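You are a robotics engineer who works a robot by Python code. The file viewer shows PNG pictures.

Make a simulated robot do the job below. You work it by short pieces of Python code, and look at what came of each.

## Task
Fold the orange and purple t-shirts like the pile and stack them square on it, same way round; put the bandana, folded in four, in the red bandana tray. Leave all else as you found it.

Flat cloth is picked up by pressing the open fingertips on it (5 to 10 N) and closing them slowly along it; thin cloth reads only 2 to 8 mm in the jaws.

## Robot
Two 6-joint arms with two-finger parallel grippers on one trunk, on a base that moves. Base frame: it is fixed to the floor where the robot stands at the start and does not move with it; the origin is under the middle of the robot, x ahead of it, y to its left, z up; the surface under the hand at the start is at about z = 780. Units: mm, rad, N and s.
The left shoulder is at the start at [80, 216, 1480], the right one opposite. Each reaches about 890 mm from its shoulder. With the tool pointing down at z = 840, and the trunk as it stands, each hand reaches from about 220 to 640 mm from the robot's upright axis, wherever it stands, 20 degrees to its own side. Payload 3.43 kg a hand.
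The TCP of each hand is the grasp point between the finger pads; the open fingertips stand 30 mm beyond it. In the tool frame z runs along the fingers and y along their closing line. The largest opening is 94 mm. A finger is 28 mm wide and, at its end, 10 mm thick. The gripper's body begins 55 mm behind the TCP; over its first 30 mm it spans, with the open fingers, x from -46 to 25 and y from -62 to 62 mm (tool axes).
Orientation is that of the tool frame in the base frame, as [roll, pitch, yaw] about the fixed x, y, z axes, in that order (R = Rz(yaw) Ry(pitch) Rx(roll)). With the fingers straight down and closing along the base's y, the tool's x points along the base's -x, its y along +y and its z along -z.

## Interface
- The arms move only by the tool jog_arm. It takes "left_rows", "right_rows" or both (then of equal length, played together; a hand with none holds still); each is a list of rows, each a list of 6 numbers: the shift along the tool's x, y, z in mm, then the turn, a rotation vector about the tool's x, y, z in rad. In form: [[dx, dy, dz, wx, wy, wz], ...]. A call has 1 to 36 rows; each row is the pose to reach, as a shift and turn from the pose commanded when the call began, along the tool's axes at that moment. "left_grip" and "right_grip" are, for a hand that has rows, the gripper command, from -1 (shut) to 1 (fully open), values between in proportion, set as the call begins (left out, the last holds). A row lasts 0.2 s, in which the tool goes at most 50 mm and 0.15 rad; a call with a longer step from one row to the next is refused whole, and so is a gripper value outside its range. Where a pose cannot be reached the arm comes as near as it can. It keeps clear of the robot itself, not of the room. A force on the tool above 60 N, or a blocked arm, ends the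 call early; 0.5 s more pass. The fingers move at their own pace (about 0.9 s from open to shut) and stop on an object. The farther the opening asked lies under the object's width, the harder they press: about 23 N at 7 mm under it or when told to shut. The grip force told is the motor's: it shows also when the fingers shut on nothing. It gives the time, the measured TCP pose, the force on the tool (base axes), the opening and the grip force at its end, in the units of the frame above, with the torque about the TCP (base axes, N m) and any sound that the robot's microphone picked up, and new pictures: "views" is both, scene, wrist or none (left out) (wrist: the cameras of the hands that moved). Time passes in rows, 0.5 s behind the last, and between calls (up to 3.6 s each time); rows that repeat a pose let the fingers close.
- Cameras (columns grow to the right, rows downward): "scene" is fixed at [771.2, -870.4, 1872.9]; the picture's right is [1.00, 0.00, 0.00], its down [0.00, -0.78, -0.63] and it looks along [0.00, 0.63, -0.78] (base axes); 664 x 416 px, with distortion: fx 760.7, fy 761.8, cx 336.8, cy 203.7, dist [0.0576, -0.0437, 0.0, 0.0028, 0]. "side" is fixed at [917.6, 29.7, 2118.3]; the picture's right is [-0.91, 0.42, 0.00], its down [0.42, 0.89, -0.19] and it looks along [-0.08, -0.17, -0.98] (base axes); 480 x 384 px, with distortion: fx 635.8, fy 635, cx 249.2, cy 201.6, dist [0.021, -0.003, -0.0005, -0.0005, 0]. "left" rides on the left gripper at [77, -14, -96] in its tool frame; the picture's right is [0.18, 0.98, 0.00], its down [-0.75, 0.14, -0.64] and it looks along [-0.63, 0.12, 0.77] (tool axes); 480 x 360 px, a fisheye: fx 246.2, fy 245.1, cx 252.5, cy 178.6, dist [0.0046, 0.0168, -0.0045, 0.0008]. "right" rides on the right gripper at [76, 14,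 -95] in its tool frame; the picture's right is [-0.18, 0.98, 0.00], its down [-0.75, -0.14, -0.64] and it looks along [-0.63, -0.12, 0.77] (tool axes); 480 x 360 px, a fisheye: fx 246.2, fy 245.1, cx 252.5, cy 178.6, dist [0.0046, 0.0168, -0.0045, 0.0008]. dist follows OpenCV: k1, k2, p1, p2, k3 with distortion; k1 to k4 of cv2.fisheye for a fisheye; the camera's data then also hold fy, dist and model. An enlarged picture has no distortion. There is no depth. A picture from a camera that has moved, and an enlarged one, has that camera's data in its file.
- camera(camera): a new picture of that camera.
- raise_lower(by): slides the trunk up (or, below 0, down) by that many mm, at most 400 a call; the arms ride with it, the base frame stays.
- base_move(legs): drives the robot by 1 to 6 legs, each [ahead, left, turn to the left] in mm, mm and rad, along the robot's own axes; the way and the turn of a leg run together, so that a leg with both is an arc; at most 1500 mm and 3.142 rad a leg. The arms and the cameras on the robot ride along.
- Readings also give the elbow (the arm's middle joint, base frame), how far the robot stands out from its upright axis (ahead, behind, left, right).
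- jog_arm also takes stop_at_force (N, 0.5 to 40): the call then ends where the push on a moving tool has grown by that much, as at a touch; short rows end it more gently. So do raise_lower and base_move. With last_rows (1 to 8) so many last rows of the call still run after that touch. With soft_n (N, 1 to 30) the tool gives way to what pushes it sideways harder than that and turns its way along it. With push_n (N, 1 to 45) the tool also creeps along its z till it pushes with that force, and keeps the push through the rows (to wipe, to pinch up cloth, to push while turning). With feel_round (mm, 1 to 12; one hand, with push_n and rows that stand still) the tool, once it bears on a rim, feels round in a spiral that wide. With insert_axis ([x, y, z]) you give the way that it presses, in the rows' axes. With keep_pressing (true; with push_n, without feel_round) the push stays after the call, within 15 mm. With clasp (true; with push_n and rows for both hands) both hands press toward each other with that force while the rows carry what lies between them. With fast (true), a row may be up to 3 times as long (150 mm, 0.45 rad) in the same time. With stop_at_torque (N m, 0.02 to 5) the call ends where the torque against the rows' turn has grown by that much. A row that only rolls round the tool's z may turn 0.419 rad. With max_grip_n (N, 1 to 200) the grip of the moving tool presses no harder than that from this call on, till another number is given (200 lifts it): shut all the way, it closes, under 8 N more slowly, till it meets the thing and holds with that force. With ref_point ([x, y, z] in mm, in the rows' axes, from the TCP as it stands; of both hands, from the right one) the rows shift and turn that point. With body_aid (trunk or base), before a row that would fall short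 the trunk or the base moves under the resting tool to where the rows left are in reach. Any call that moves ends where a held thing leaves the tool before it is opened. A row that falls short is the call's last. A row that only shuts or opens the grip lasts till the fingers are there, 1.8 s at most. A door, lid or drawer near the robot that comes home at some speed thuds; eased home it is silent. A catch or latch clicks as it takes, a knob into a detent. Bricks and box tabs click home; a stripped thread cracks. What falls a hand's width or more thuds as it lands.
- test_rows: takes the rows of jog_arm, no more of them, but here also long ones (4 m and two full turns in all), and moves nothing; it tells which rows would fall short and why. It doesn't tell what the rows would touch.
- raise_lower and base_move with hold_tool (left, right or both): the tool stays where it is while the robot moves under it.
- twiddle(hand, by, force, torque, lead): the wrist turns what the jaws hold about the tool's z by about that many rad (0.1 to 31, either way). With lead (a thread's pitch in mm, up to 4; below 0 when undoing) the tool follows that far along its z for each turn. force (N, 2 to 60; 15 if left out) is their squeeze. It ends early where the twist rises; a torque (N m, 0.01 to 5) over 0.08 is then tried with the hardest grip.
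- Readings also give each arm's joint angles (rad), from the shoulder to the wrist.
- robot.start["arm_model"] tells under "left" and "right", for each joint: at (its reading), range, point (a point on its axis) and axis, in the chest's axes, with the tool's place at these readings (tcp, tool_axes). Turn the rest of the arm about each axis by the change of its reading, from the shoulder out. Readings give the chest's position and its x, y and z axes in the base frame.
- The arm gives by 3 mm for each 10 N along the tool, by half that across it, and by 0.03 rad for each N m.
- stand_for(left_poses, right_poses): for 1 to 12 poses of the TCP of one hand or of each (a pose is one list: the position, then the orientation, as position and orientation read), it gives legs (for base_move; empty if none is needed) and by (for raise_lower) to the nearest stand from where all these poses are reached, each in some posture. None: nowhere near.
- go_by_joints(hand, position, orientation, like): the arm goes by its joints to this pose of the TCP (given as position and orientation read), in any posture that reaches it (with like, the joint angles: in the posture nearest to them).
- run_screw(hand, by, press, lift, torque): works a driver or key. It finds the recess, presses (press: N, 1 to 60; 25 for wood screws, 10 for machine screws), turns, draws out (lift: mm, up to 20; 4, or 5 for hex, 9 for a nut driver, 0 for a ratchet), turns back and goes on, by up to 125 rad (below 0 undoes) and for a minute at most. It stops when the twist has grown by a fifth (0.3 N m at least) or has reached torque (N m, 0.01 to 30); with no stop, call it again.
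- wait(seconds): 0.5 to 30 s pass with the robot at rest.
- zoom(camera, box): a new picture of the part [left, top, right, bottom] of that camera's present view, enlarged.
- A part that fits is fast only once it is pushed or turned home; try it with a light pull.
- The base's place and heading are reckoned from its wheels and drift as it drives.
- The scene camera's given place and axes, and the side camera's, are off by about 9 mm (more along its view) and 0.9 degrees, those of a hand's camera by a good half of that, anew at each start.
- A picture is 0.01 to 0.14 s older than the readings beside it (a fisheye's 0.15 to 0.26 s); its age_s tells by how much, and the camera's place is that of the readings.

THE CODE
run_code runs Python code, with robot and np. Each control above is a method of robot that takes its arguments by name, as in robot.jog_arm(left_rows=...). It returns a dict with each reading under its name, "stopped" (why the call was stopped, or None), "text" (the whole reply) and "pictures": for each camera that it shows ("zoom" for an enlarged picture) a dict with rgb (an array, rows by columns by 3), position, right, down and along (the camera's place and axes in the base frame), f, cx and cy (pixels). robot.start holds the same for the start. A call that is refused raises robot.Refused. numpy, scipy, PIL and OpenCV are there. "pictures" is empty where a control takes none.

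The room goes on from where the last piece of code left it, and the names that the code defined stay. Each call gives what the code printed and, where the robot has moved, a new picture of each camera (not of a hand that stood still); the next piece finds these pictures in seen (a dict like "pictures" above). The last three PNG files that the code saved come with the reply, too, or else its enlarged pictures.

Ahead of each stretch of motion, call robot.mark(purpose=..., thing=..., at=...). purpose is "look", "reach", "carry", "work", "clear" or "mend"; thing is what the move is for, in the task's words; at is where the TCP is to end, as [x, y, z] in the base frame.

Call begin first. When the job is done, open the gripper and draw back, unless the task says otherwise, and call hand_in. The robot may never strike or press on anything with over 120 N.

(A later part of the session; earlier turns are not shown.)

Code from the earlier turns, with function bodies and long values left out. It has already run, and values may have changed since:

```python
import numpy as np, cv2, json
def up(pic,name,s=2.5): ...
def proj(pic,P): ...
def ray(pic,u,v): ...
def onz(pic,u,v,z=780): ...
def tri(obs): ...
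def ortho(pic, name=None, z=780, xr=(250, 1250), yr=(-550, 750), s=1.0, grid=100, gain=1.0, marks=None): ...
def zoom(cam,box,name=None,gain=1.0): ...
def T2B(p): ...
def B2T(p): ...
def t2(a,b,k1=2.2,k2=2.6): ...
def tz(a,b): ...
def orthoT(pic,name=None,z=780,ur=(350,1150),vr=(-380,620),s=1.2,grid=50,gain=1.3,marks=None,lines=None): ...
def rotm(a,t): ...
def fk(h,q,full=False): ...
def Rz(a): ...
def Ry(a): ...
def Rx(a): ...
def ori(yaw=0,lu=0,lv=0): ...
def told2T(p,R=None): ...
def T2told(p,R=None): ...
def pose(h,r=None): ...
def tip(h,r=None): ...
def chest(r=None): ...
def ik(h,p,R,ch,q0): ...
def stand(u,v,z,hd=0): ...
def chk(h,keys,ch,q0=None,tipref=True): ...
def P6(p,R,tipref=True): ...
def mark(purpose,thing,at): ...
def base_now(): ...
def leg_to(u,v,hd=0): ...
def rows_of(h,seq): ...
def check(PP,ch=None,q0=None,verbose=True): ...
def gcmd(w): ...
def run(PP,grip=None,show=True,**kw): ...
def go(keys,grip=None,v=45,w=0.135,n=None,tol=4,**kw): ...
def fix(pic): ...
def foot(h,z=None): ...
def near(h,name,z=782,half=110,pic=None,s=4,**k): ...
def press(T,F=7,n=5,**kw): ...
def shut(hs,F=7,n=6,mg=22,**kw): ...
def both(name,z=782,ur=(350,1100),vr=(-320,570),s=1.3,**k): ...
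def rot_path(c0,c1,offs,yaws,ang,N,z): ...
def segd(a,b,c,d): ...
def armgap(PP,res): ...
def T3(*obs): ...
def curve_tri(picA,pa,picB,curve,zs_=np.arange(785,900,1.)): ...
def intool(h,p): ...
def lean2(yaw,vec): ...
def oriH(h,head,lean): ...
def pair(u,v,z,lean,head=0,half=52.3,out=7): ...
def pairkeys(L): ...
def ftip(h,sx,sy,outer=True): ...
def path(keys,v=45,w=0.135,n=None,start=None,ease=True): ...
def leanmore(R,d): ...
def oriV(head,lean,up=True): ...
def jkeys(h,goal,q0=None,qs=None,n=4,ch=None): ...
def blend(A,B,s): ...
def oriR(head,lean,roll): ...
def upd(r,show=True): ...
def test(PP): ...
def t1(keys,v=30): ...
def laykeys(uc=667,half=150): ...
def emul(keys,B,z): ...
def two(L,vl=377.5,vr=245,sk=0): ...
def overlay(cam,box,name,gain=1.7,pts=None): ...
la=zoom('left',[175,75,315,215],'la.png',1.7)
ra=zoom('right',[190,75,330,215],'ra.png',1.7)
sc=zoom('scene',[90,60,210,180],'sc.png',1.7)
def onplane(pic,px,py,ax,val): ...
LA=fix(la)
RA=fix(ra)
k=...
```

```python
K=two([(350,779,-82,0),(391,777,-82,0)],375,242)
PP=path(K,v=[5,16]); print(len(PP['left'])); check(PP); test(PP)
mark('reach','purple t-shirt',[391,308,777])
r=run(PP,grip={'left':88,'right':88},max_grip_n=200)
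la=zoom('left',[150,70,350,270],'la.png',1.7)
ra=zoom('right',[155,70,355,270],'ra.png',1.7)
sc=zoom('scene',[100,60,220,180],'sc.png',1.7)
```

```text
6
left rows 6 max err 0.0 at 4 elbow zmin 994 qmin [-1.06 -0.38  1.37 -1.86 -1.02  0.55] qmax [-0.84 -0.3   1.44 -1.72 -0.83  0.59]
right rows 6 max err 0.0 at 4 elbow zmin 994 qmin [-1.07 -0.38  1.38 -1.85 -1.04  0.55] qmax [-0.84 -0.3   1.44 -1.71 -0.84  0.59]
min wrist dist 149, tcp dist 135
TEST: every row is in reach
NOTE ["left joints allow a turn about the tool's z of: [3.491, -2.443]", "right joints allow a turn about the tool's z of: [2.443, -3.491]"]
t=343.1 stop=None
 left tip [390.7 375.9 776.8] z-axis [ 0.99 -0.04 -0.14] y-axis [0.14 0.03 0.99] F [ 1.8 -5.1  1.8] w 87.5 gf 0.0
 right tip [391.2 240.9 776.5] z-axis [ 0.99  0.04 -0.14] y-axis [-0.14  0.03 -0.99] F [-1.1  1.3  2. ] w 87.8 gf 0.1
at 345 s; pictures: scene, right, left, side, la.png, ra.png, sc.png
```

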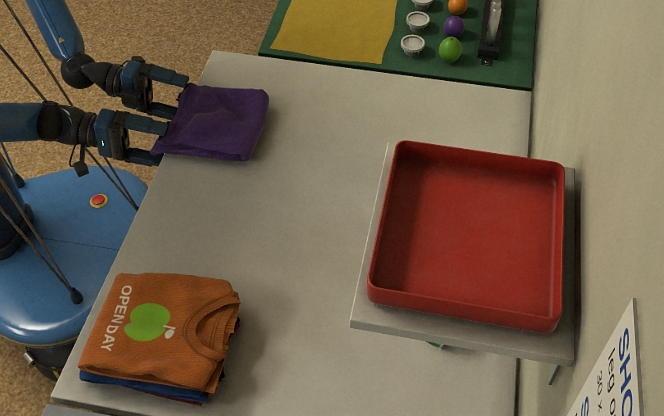

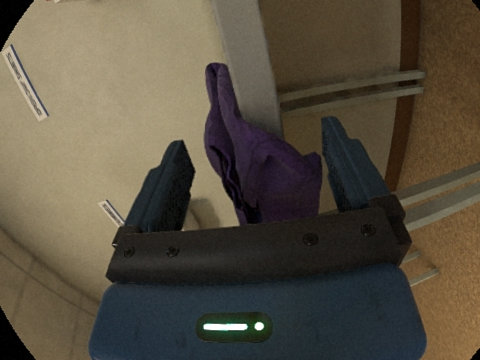

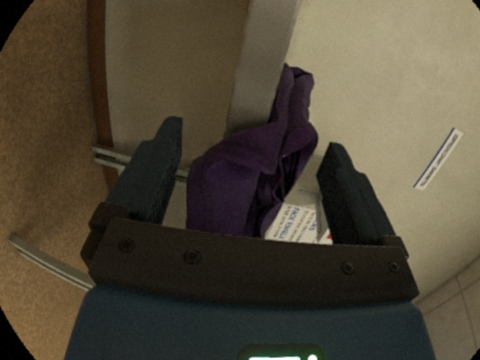

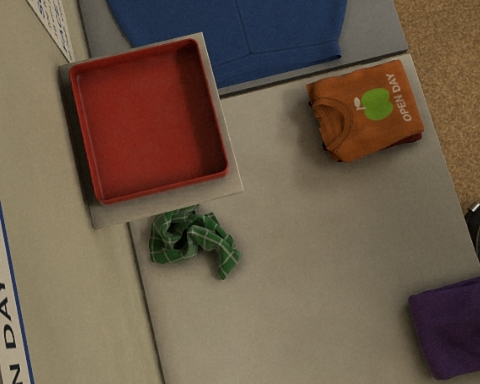

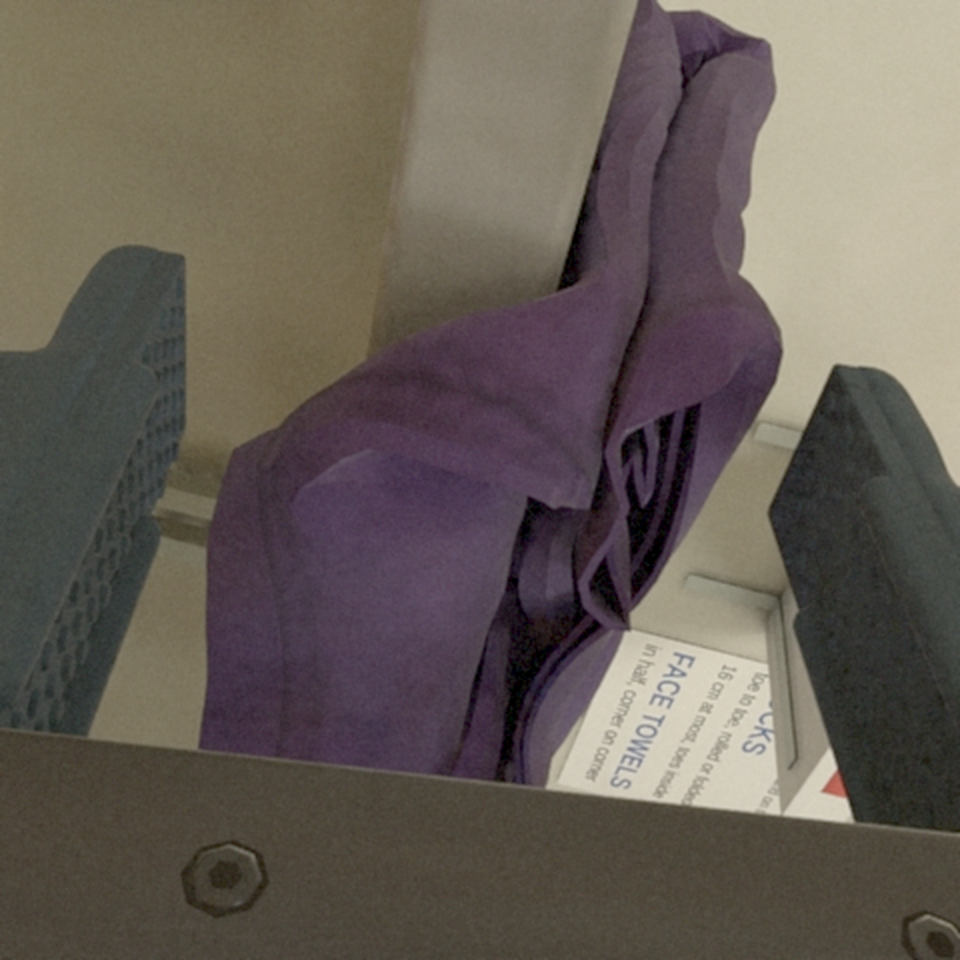

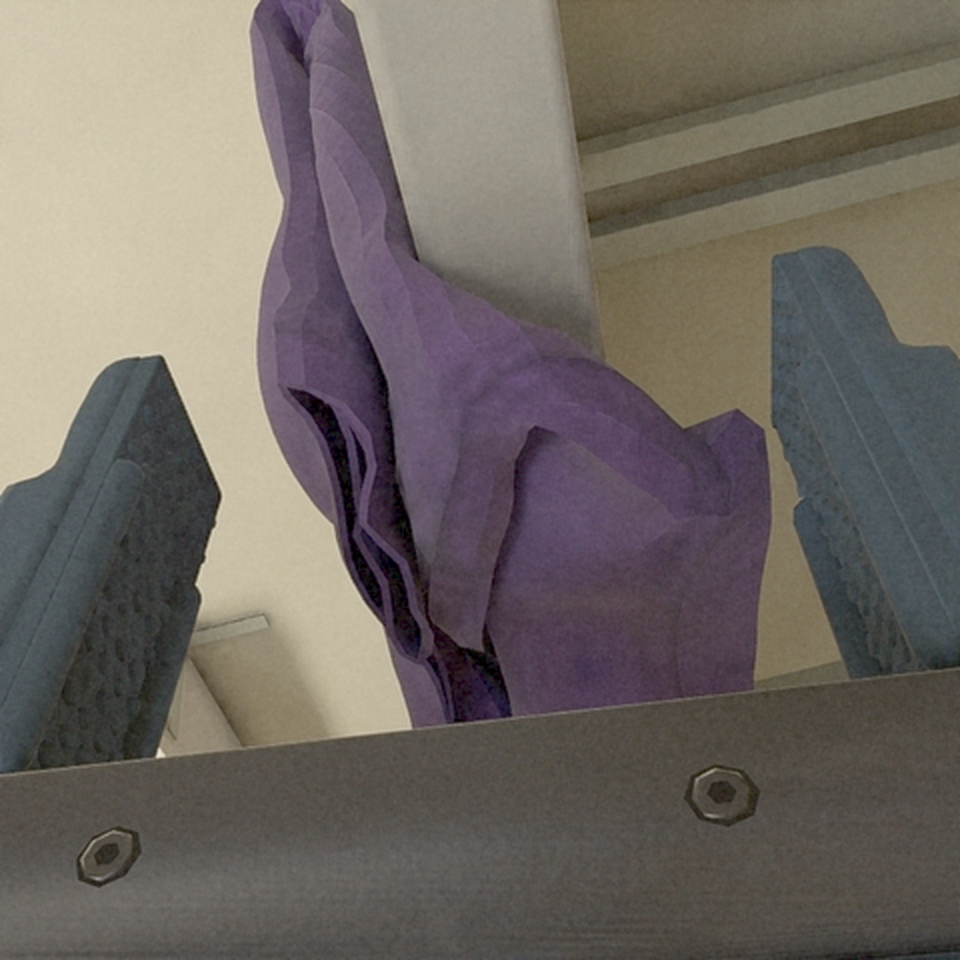

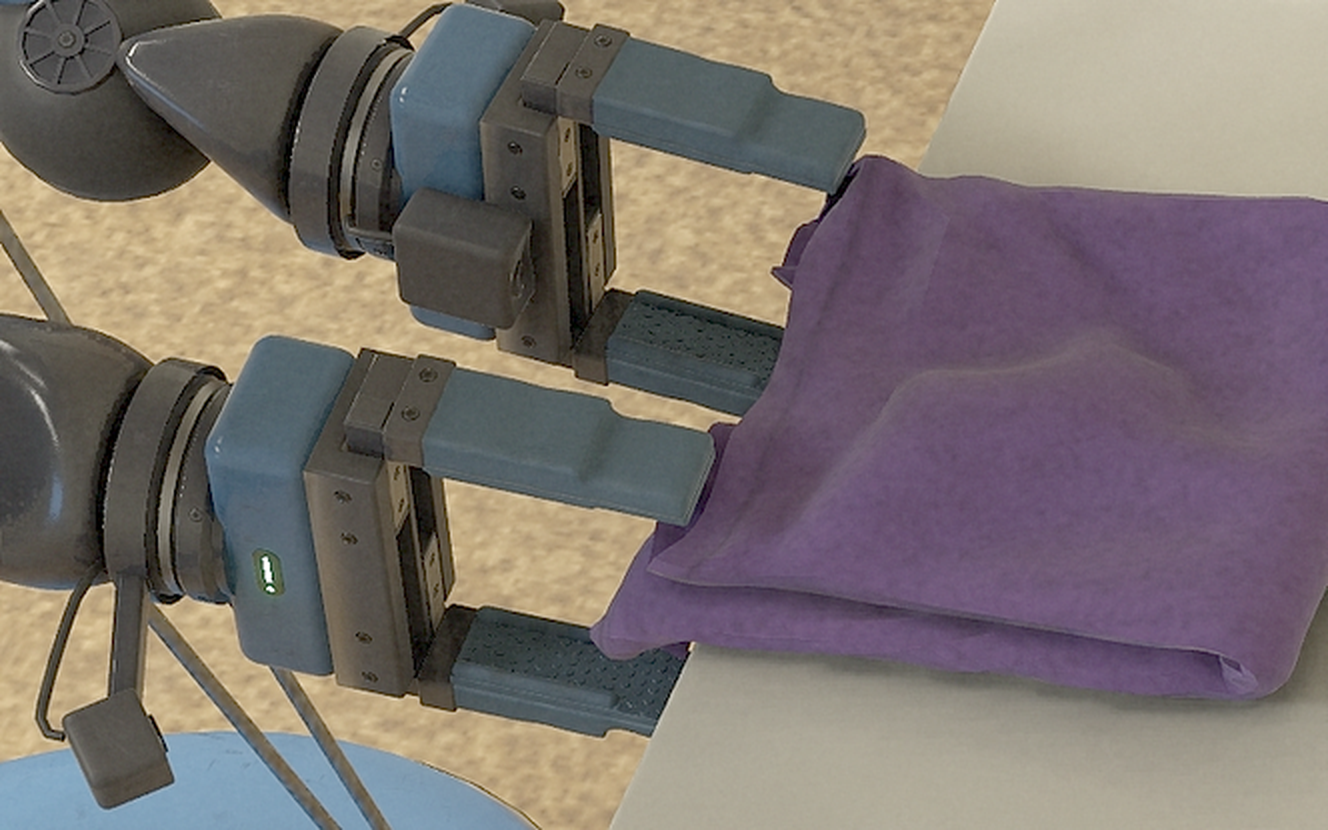

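```python
LB=fix(la); RB=fix(ra)
for nm,a,b in [('sh corner',(388,337),(368,452)),('flap',(640,425),(588,505)),('hem corner',(680,320),(622,432)),('hem in',(690,585),(627,627)),('collar',(208,378),(235,450)),('table',(615,150),(558,290))]:
    print('L',nm,T3((LA,*a),(LB,*b)))
for nm,a,b in [('sh corner',(505,285),(535,427)),('hem corner',(228,268),(288,388)),('collar',(792,352),(738,408)),('hem in',(385,645),(425,662)),('table',(372,110),(417,258))]:
    print('R',nm,T3((RA,*a),(RB,*b)))
k=1328/664
for nm,a,b in [('R shoulder corner',(535,427),(590,630)),('R hem corner',(288,388),(650,568))]:
    print(nm,T3((RB,*a),(sc,b[0]*2/k,b[1]*2/k)))
```

```text
L sh corner (array([371., 372., 764.]), array([0.4, 0.4]))
L flap (array([384., 363., 794.]), array([0.1, 0.1]))
L hem corner (array([381., 379., 795.]), array([0., 0.]))
L hem in (array([379., 345., 806.]), array([0.1, 0.1]))
L collar (array([395., 346., 739.]), array([0.2, 0.2]))
L table (array([390., 391., 782.]), array([0.6, 0.6]))
R sh corner (array([370., 238., 770.]), array([0.4, 0.4]))
R hem corner (array([392., 237., 801.]), array([0.2, 0.2]))
R collar (array([432., 293., 724.]), array([1.1, 1.1]))
R hem in (array([389., 295., 796.]), array([0., 0.]))
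R table (array([398., 227., 779.]), array([0.2, 0.2]))
R shoulder corner (array([364., 231., 769.]), array([2.9, 2.9]))
R hem corner (array([387., 232., 798.]), array([2.8, 2.8]))
at 345 s; pictures: none, as the robot has not moved
```

```python
def rows2(L,vl,vr):
    K=two(L,vl,vr); return {h:[(np.array(p,float)-30*R[:,2],R) for p,R in ks] for h,ks in K.items()}
PP=rows2([(390,784,-82,0),(389,796,-82,0),(389,807,-82,0),(389,815,-82,0),(391,817,-82,0),(414,817,-82,0),(421,817,-82,0)],374.5,242)
check(PP); test(PP)
mark('reach','purple t-shirt',[421,308,817])
r=run(PP,grip={'left':46,'right':46})
la=zoom('left',[170,70,330,230],'la.png',1.7)
ra=zoom('right',[175,70,335,230],'ra.png',1.7)
sc=zoom('scene',[130,55,290,175],'sc.png',1.7)
```

```text
left rows 7 max err 0.0 at 1 elbow zmin 994 qmin [-0.85 -0.36  1.41 -1.83 -0.83  0.42] qmax [-0.74 -0.31  1.56 -1.74 -0.7   0.56]
right rows 7 max err 0.0 at 1 elbow zmin 995 qmin [-0.85 -0.37  1.41 -1.83 -0.84  0.42] qmax [-0.73 -0.31  1.56 -1.73 -0.71  0.56]
min wrist dist 150, tcp dist 135
TEST: every row is in reach
NOTE ["left joints allow a turn about the tool's z of: [3.316, -2.618]", "right joints allow a turn about the tool's z of: [2.443, -3.316]"]
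t=346.7 stop=None
 left tip [420.5 374.1 817.5] z-axis [ 0.99 -0.04 -0.14] y-axis [0.14 0.03 0.99] F [ 1.6 -2.6  0.2] w 45.7 gf 0.0
 right tip [420.8 241.9 817.3] z-axis [ 0.99  0.04 -0.13] y-axis [-0.13  0.03 -0.99] F [1.3 0.9 1.9] w 46.1 gf 0.0
at 347 s; pictures: scene, right, left, side, la.png, ra.png, sc.png
```

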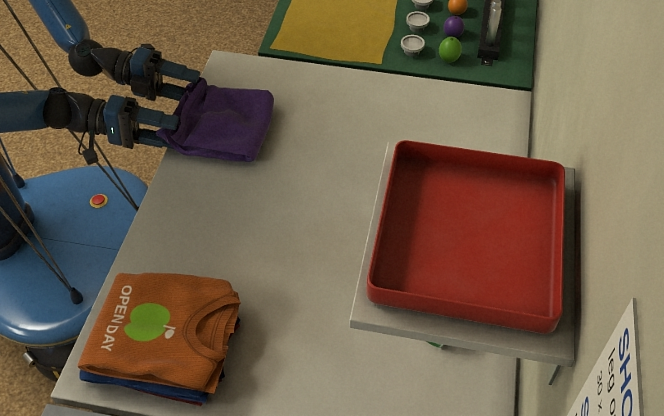

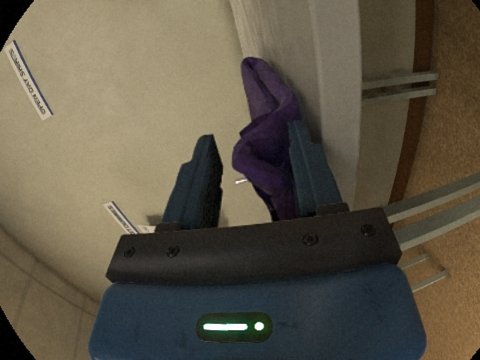

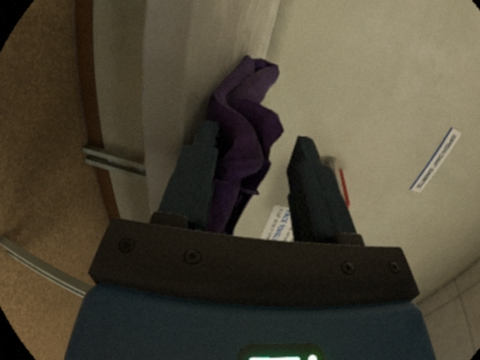

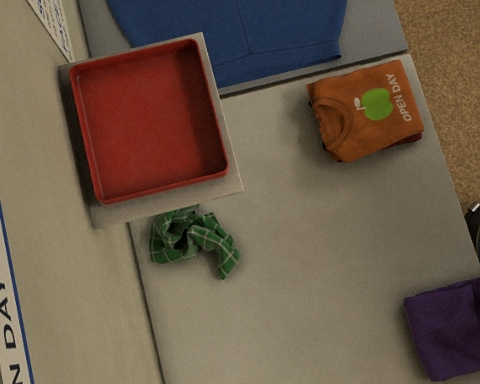

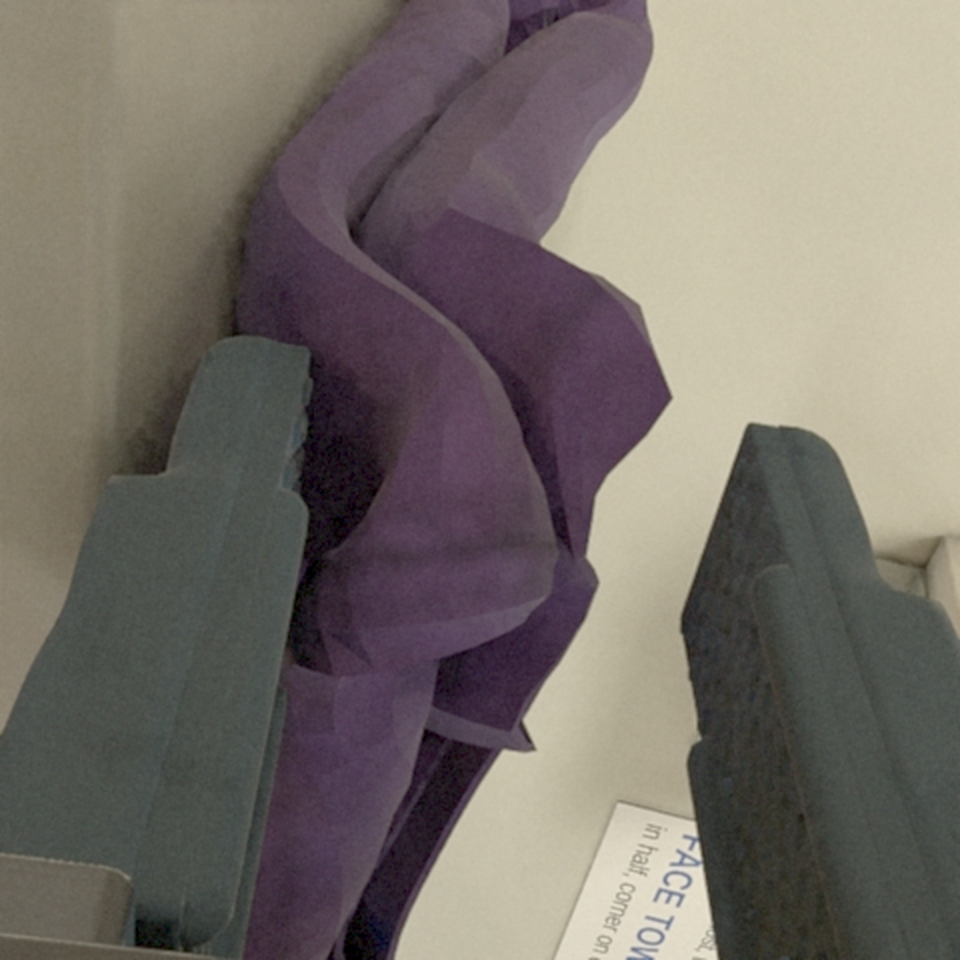

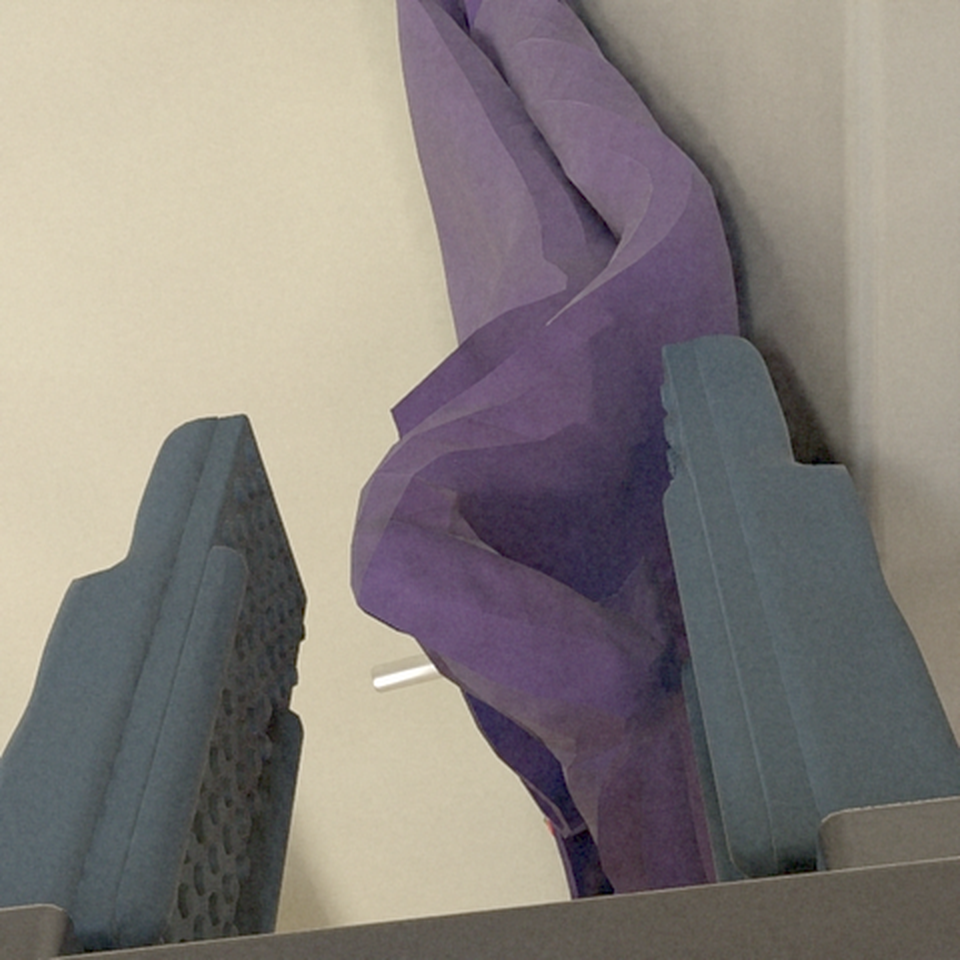

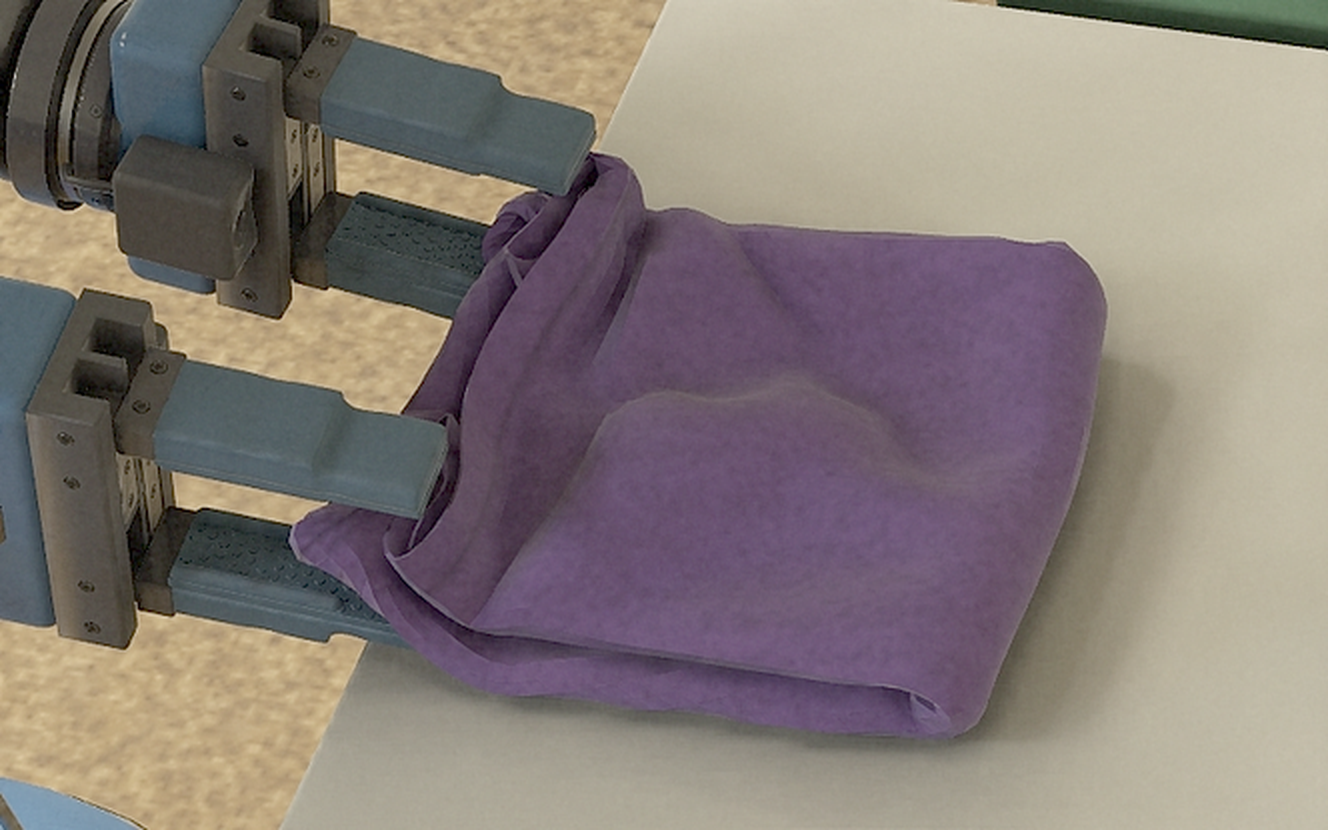

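```python
LC=fix(la); RC=fix(ra); k=1328/sc['rgb'].shape[1]
for nm,P,a,b in [('R hem corner',RC,(392,408),(385,530)),('R sh top',RC,(355,590),(292,530)),('L hem corner',LC,(672,398),(592,155)),('L hem in',LC,(535,750),(505,252))]:
    print(nm,T3((P,*a),(sc,b[0]*2/k,b[1]*2/k)))
sd=zoom('side',[390,260,480,384],'sd.png',1.9)
near('left','nl.png',z=820,half=70,s=6); 
both('b.png',z=820,ur=(340,620),vr=(180,440),s=3.4,grid=20,lines=foot('left')+foot('right'))
```

```text
R hem corner (array([417., 233., 824.]), array([2.2, 2.2]))
R sh top (array([390., 231., 827.]), array([2., 2.]))
L hem corner (array([431., 383., 834.]), array([1., 1.]))
L hem in (array([416., 340., 831.]), array([2.3, 2.3]))
at 347 s; pictures: sd.png, nl.png, b.png
```

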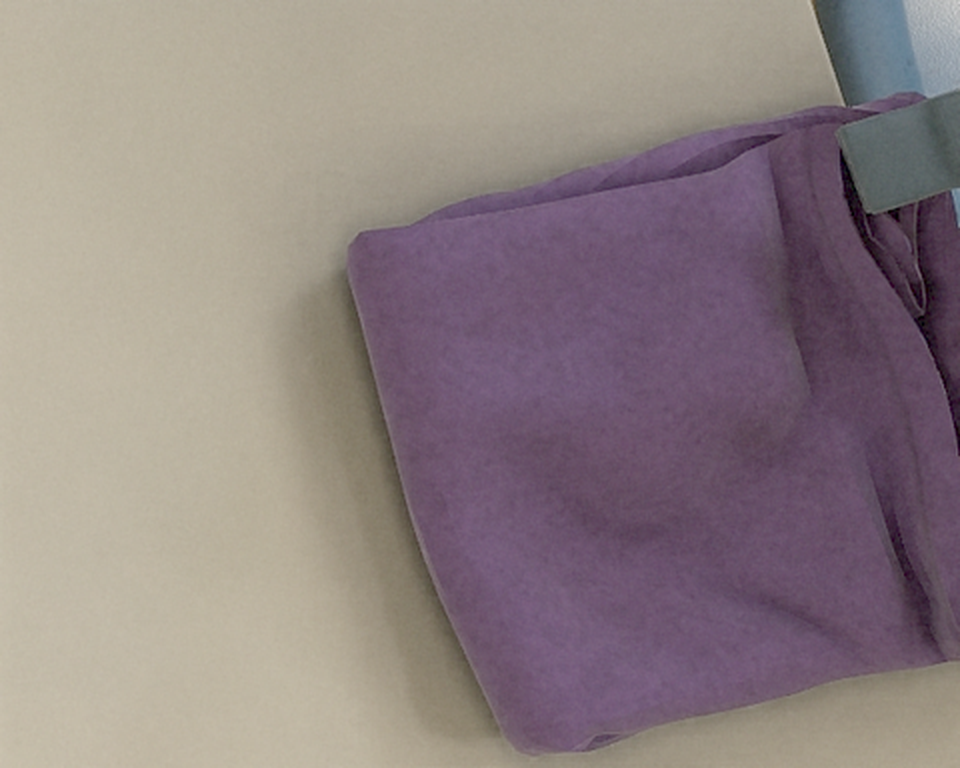

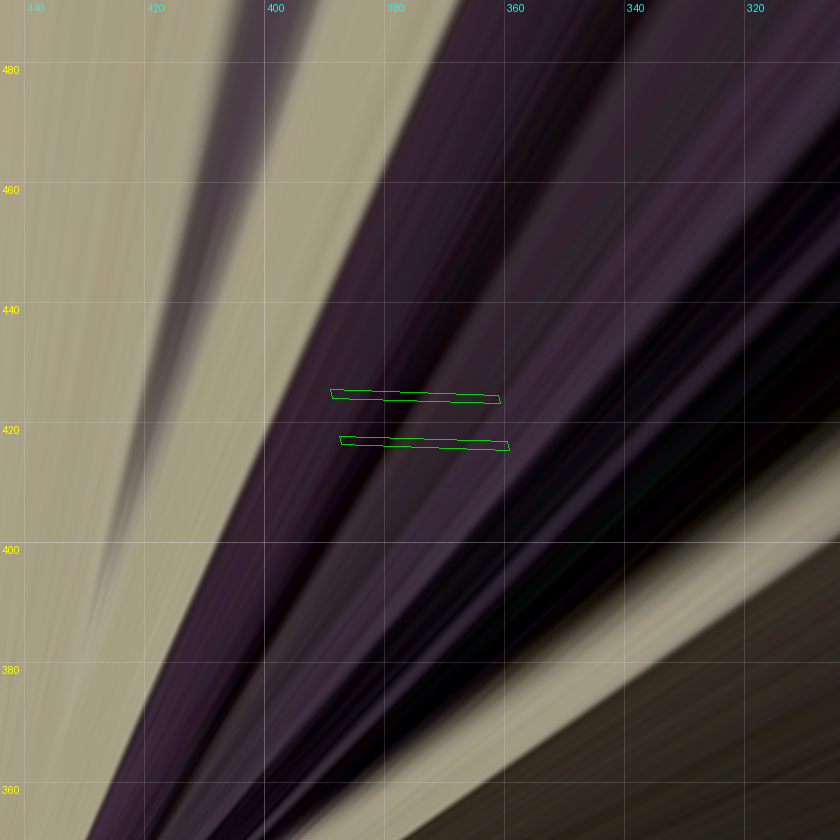

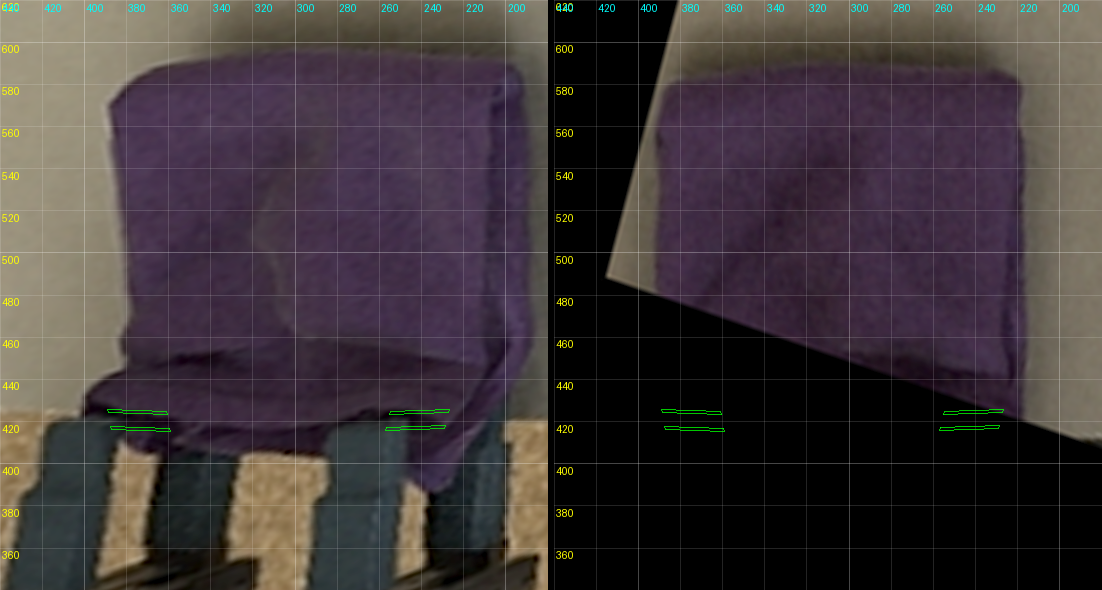

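```python
def low(u,z,phi,w): 
    return (u+w/2*np.sin(np.radians(phi)), z+w/2*np.cos(np.radians(phi)), -(90-phi), 0)
L=[low(411,796,10,60),low(403,793.5,18,60),low(402,791.5,35,60),low(403,789.5,52,60)]
print(np.round(L,1))
K=two(L,374.5,242); PP=path(K,v=14,w=0.13); check(PP); test(PP)
mark('reach','purple t-shirt',[427,308,808])
r=run(PP,grip={'left':60,'right':60})
la=zoom('left',[160,70,340,250],'la.png',1.8)
ra=zoom('right',[165,70,345,250],'ra.png',1.8)
sc=zoom('scene',[130,45,290,165],'sc.png',1.7)
```

```text
[[416.2 825.5 -80.    0. ]
 [412.3 822.  -72.    0. ]
 [419.2 816.1 -55.    0. ]
 [426.6 808.  -38.    0. ]]
left rows 8 max err 0.0 at 7 elbow zmin 988 qmin [-0.75 -0.35  1.57 -1.72 -1.1  -1.02] qmax [-0.51 -0.19  1.9  -0.29 -0.67  0.35]
right rows 8 max err 0.0 at 7 elbow zmin 988 qmin [-0.74 -0.36  1.57 -1.72 -1.1  -1.01] qmax [-0.5  -0.2   1.9  -0.29 -0.68  0.36]
min wrist dist 150, tcp dist 135
TEST: every row is in reach
NOTE ["left joints allow a turn about the tool's z of: [1.92, -4.014]", "right joints allow a turn about the tool's z of: [4.014, -1.92]"]
t=348.8 stop=None
 left tip [427.6 374.8 807. ] z-axis [ 0.62 -0.05 -0.79] y-axis [0.79 0.02 0.62] F [ 0.7 -1.1  2.4] w 59.8 gf 0.0
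 right tip [427.6 242.3 807.9] z-axis [ 0.61  0.05 -0.79] y-axis [-0.79  0.02 -0.61] F [1.1 0.9 1.8] w 60.1 gf 0.1
at 349 s; pictures: scene, right, left, side, la.png, ra.png, sc.png
```

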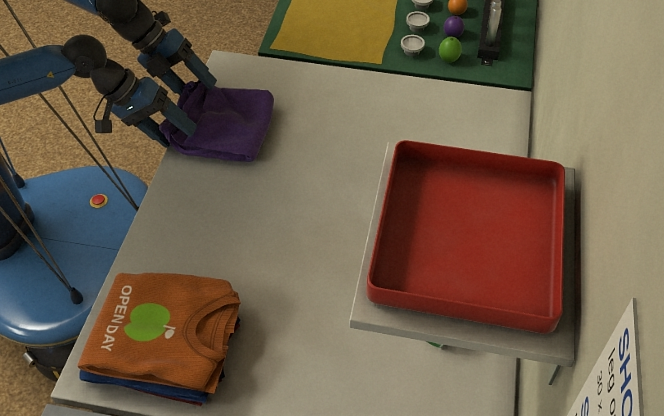

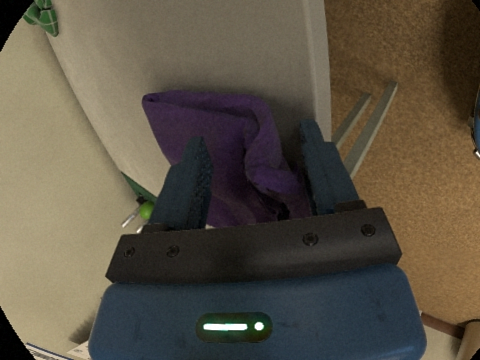

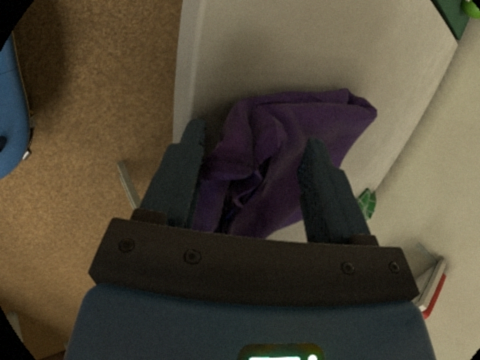

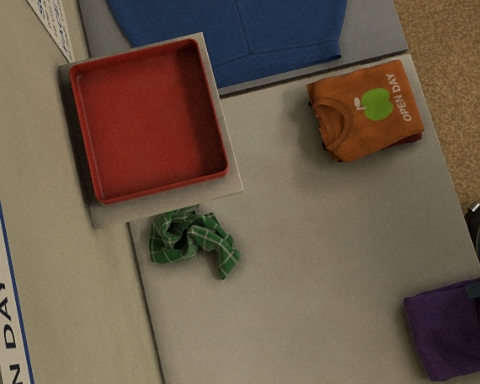

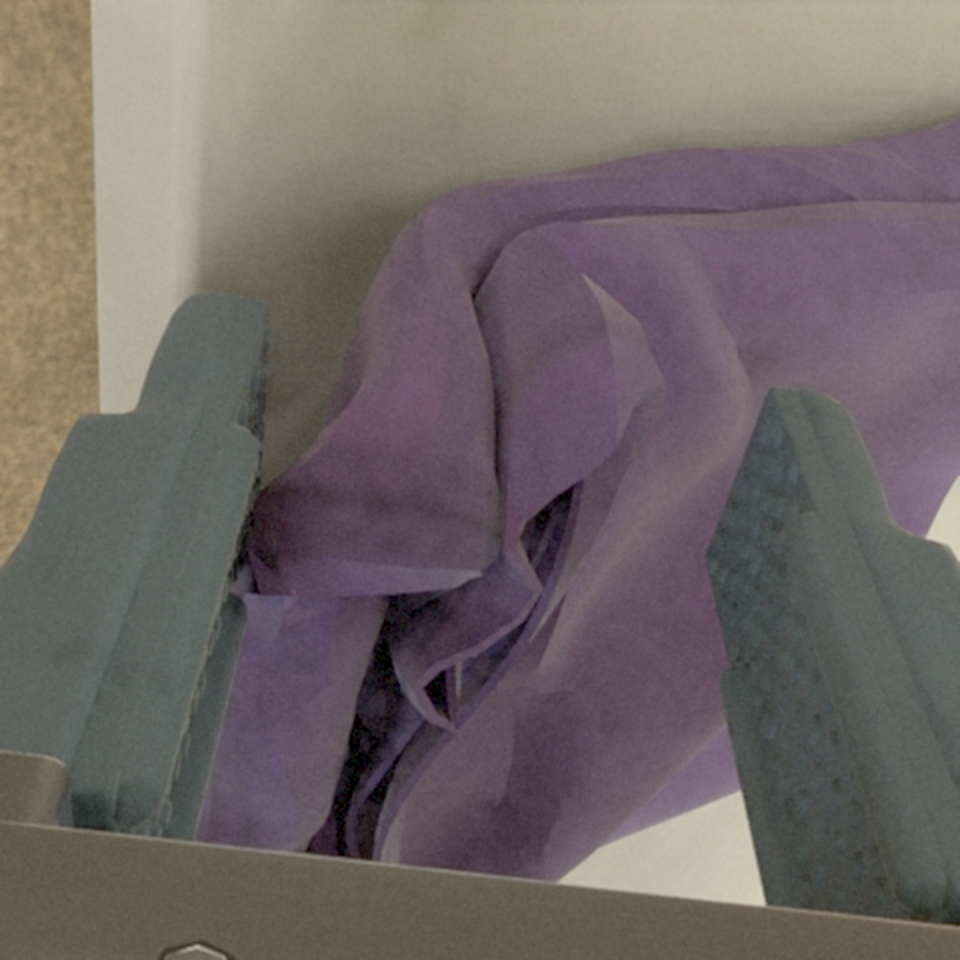

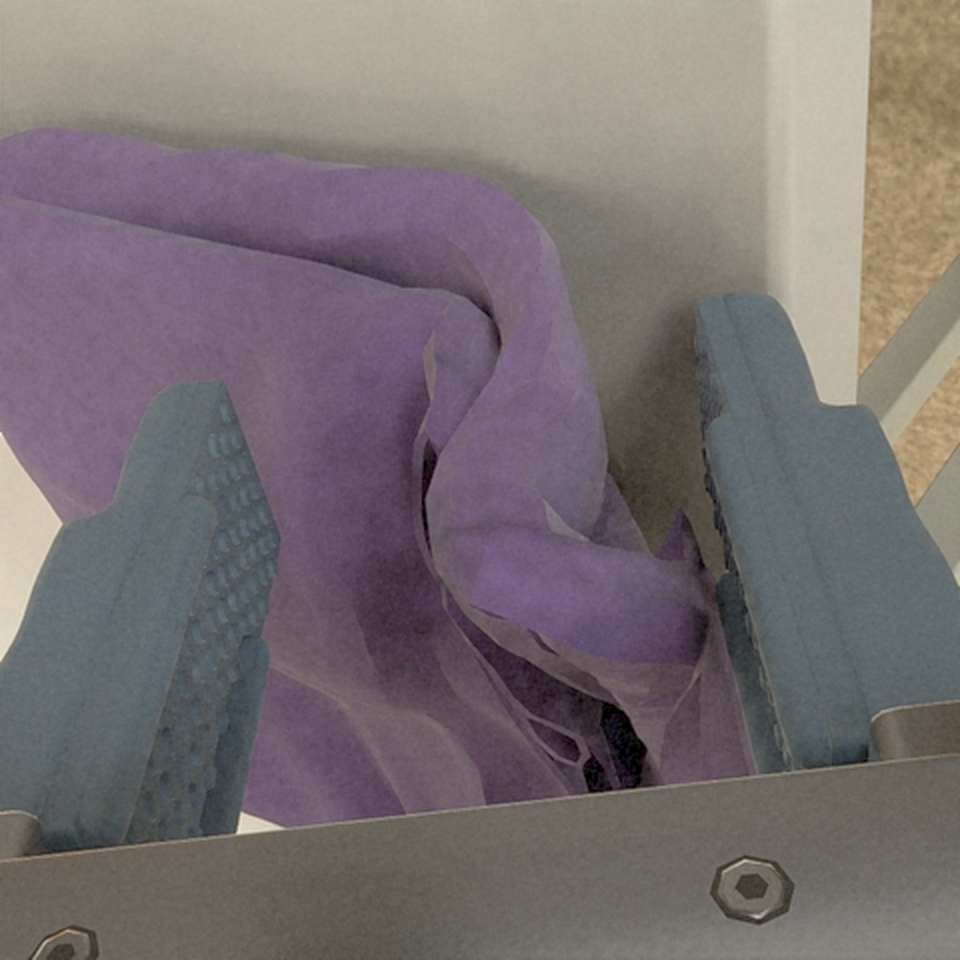

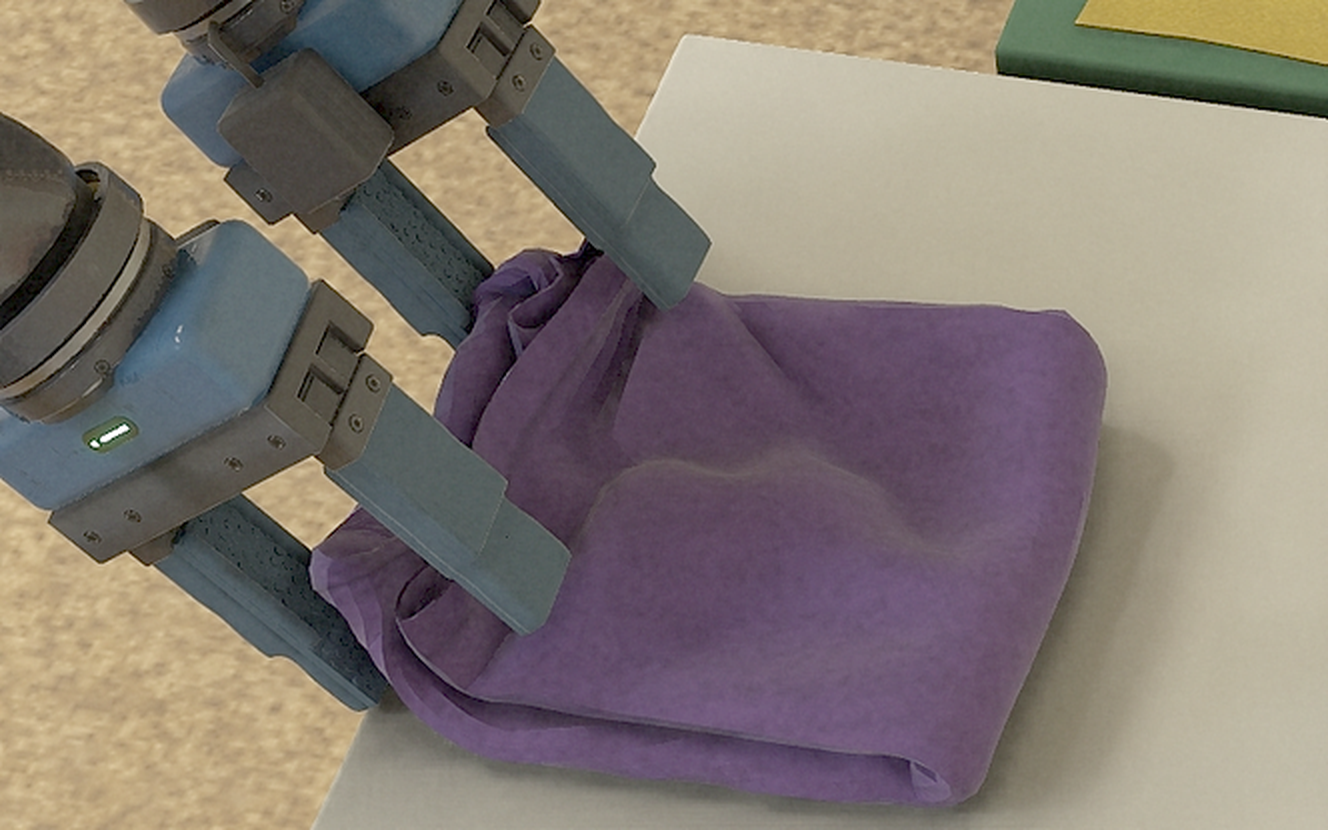

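```python
LD=fix(la); RD=fix(ra); k=1328/sc['rgb'].shape[1]
print('collar corner R',[onplane(RD,680,510,2,z).tolist() for z in (782,790,800)])
for nm,P,a,b in [('R sh top',RD,(455,580),(312,560)),('R hem corner',RD,(428,440),(397,612)),('L hem in',LD,(455,728),(515,345)),('L flap',LD,(485,572),(555,255))]:
    print(nm,T3((P,*a),(sc,b[0]*2/k,b[1]*2/k)))
print('R sh top 2cam',T3((RC,355,590),(RD,440,560)))
print('L hem corner 2cam',T3((LC,672,398),(LD,665,385)), 'L hem in',T3((LC,535,750),(LD,455,728)))
ra2=zoom('right',[260,135,320,205],'ra2.png',2.3)
la2=zoom('left',[190,140,260,230],'la2.png',2.3)
sd=zoom('side',[420,265,480,345],'sd.png',2.0)
```

```text
collar corner R [[414.0, 275.0, 782.0], [408.0, 267.0, 790.0], [402.0, 256.0, 800.0]]
R sh top (array([399., 231., 841.]), array([0.2, 0.2]))
R hem corner (array([419., 234., 822.]), array([0.5, 0.5]))
L hem in (array([418., 339., 825.]), array([2.2, 2.2]))
L flap (array([417., 373., 827.]), array([5.7, 5.7]))
R sh top 2cam (array([412., 246., 831.]), array([2.5, 2.5]))
L hem corner 2cam (array([424., 391., 832.]), array([4.6, 4.6])) L hem in (array([411., 344., 829.]), array([1.2, 1.2]))
at 349 s; pictures: ra2.png, la2.png, sd.png
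```

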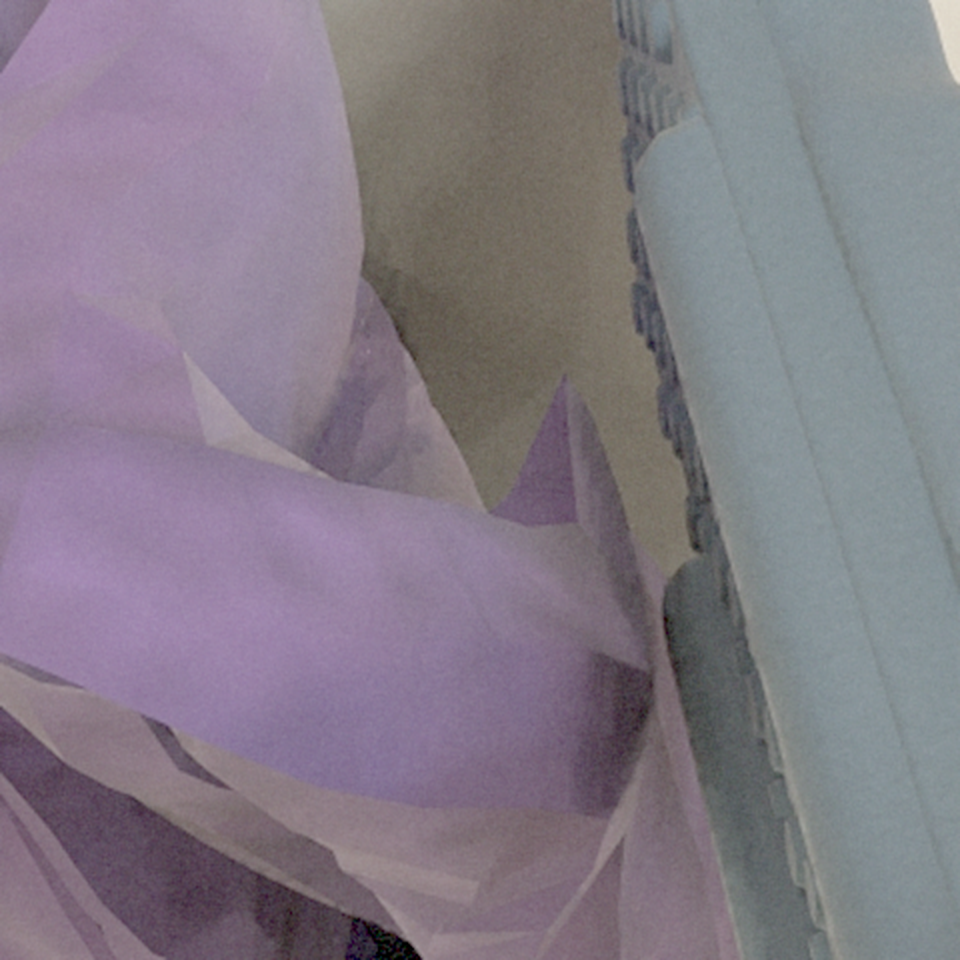

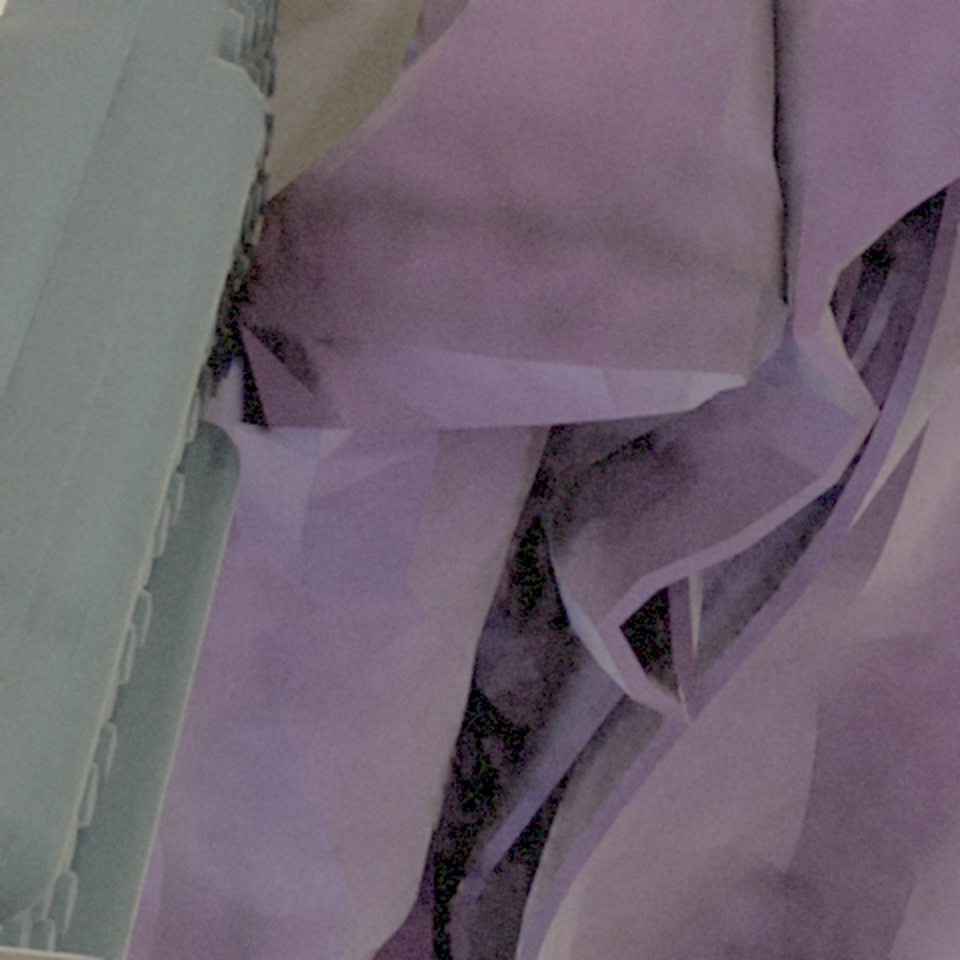

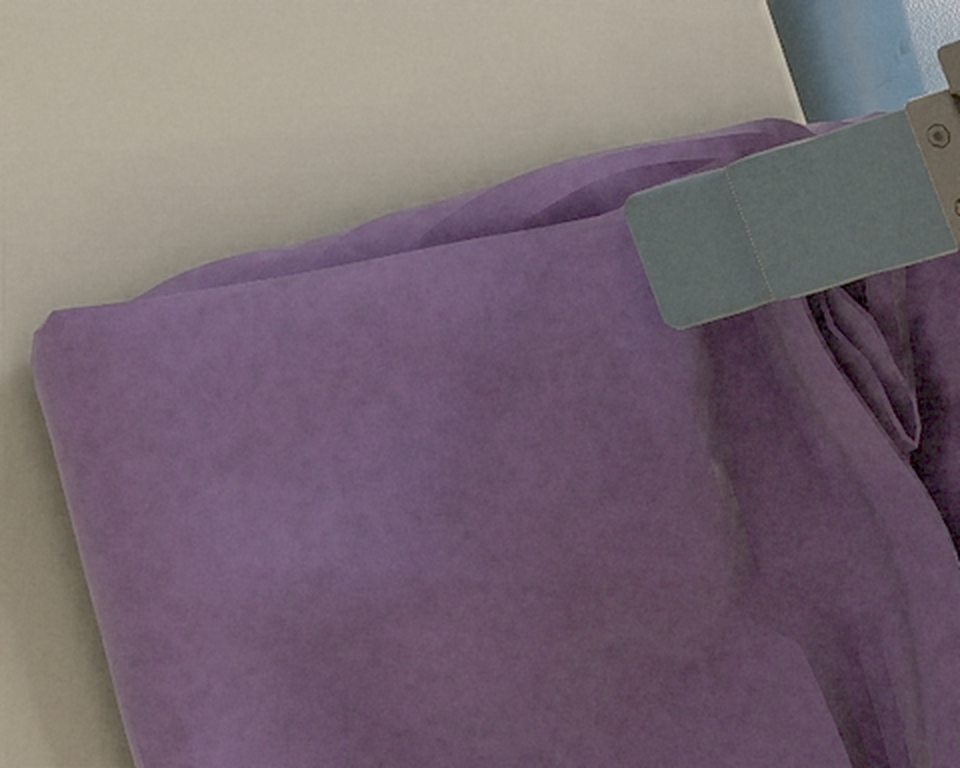

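```python
L=[(427,806,-38,0),(426,803.5,-38,0),(425.5,801.5,-38,0),(425.5,801,-38,0),(425.5,801,-38,0)]
PP=rows2(L,375.5,241); 
mark('reach','purple t-shirt',[425,308,801])
r=run(PP,grip={'left':0,'right':0})
la=zoom('left',[170,70,330,230],'la.png',1.9)
ra=zoom('right',[175,70,335,230],'ra.png',1.9)
sc=zoom('scene',[130,45,290,165],'sc.png',1.7)
```

```text
NOTE ["left joints allow a turn about the tool's z of: [1.92, -4.014]", "right joints allow a turn about the tool's z of: [4.014, -1.92]"]
t=351.7 stop=None
 left tip [425.4 375.3 801.5] z-axis [ 0.62 -0.05 -0.79] y-axis [0.79 0.02 0.62] F [ 0.8 -1.4  1.2] w 9.0 gf 23.0
 right tip [424.5 240.8 800.9] z-axis [ 0.62  0.05 -0.79] y-axis [-0.79  0.02 -0.62] F [-0.2 -0.1  2.6] w 9.4 gf 23.5
at 352 s; pictures: scene, right, left, side, la.png, ra.png, sc.png
```

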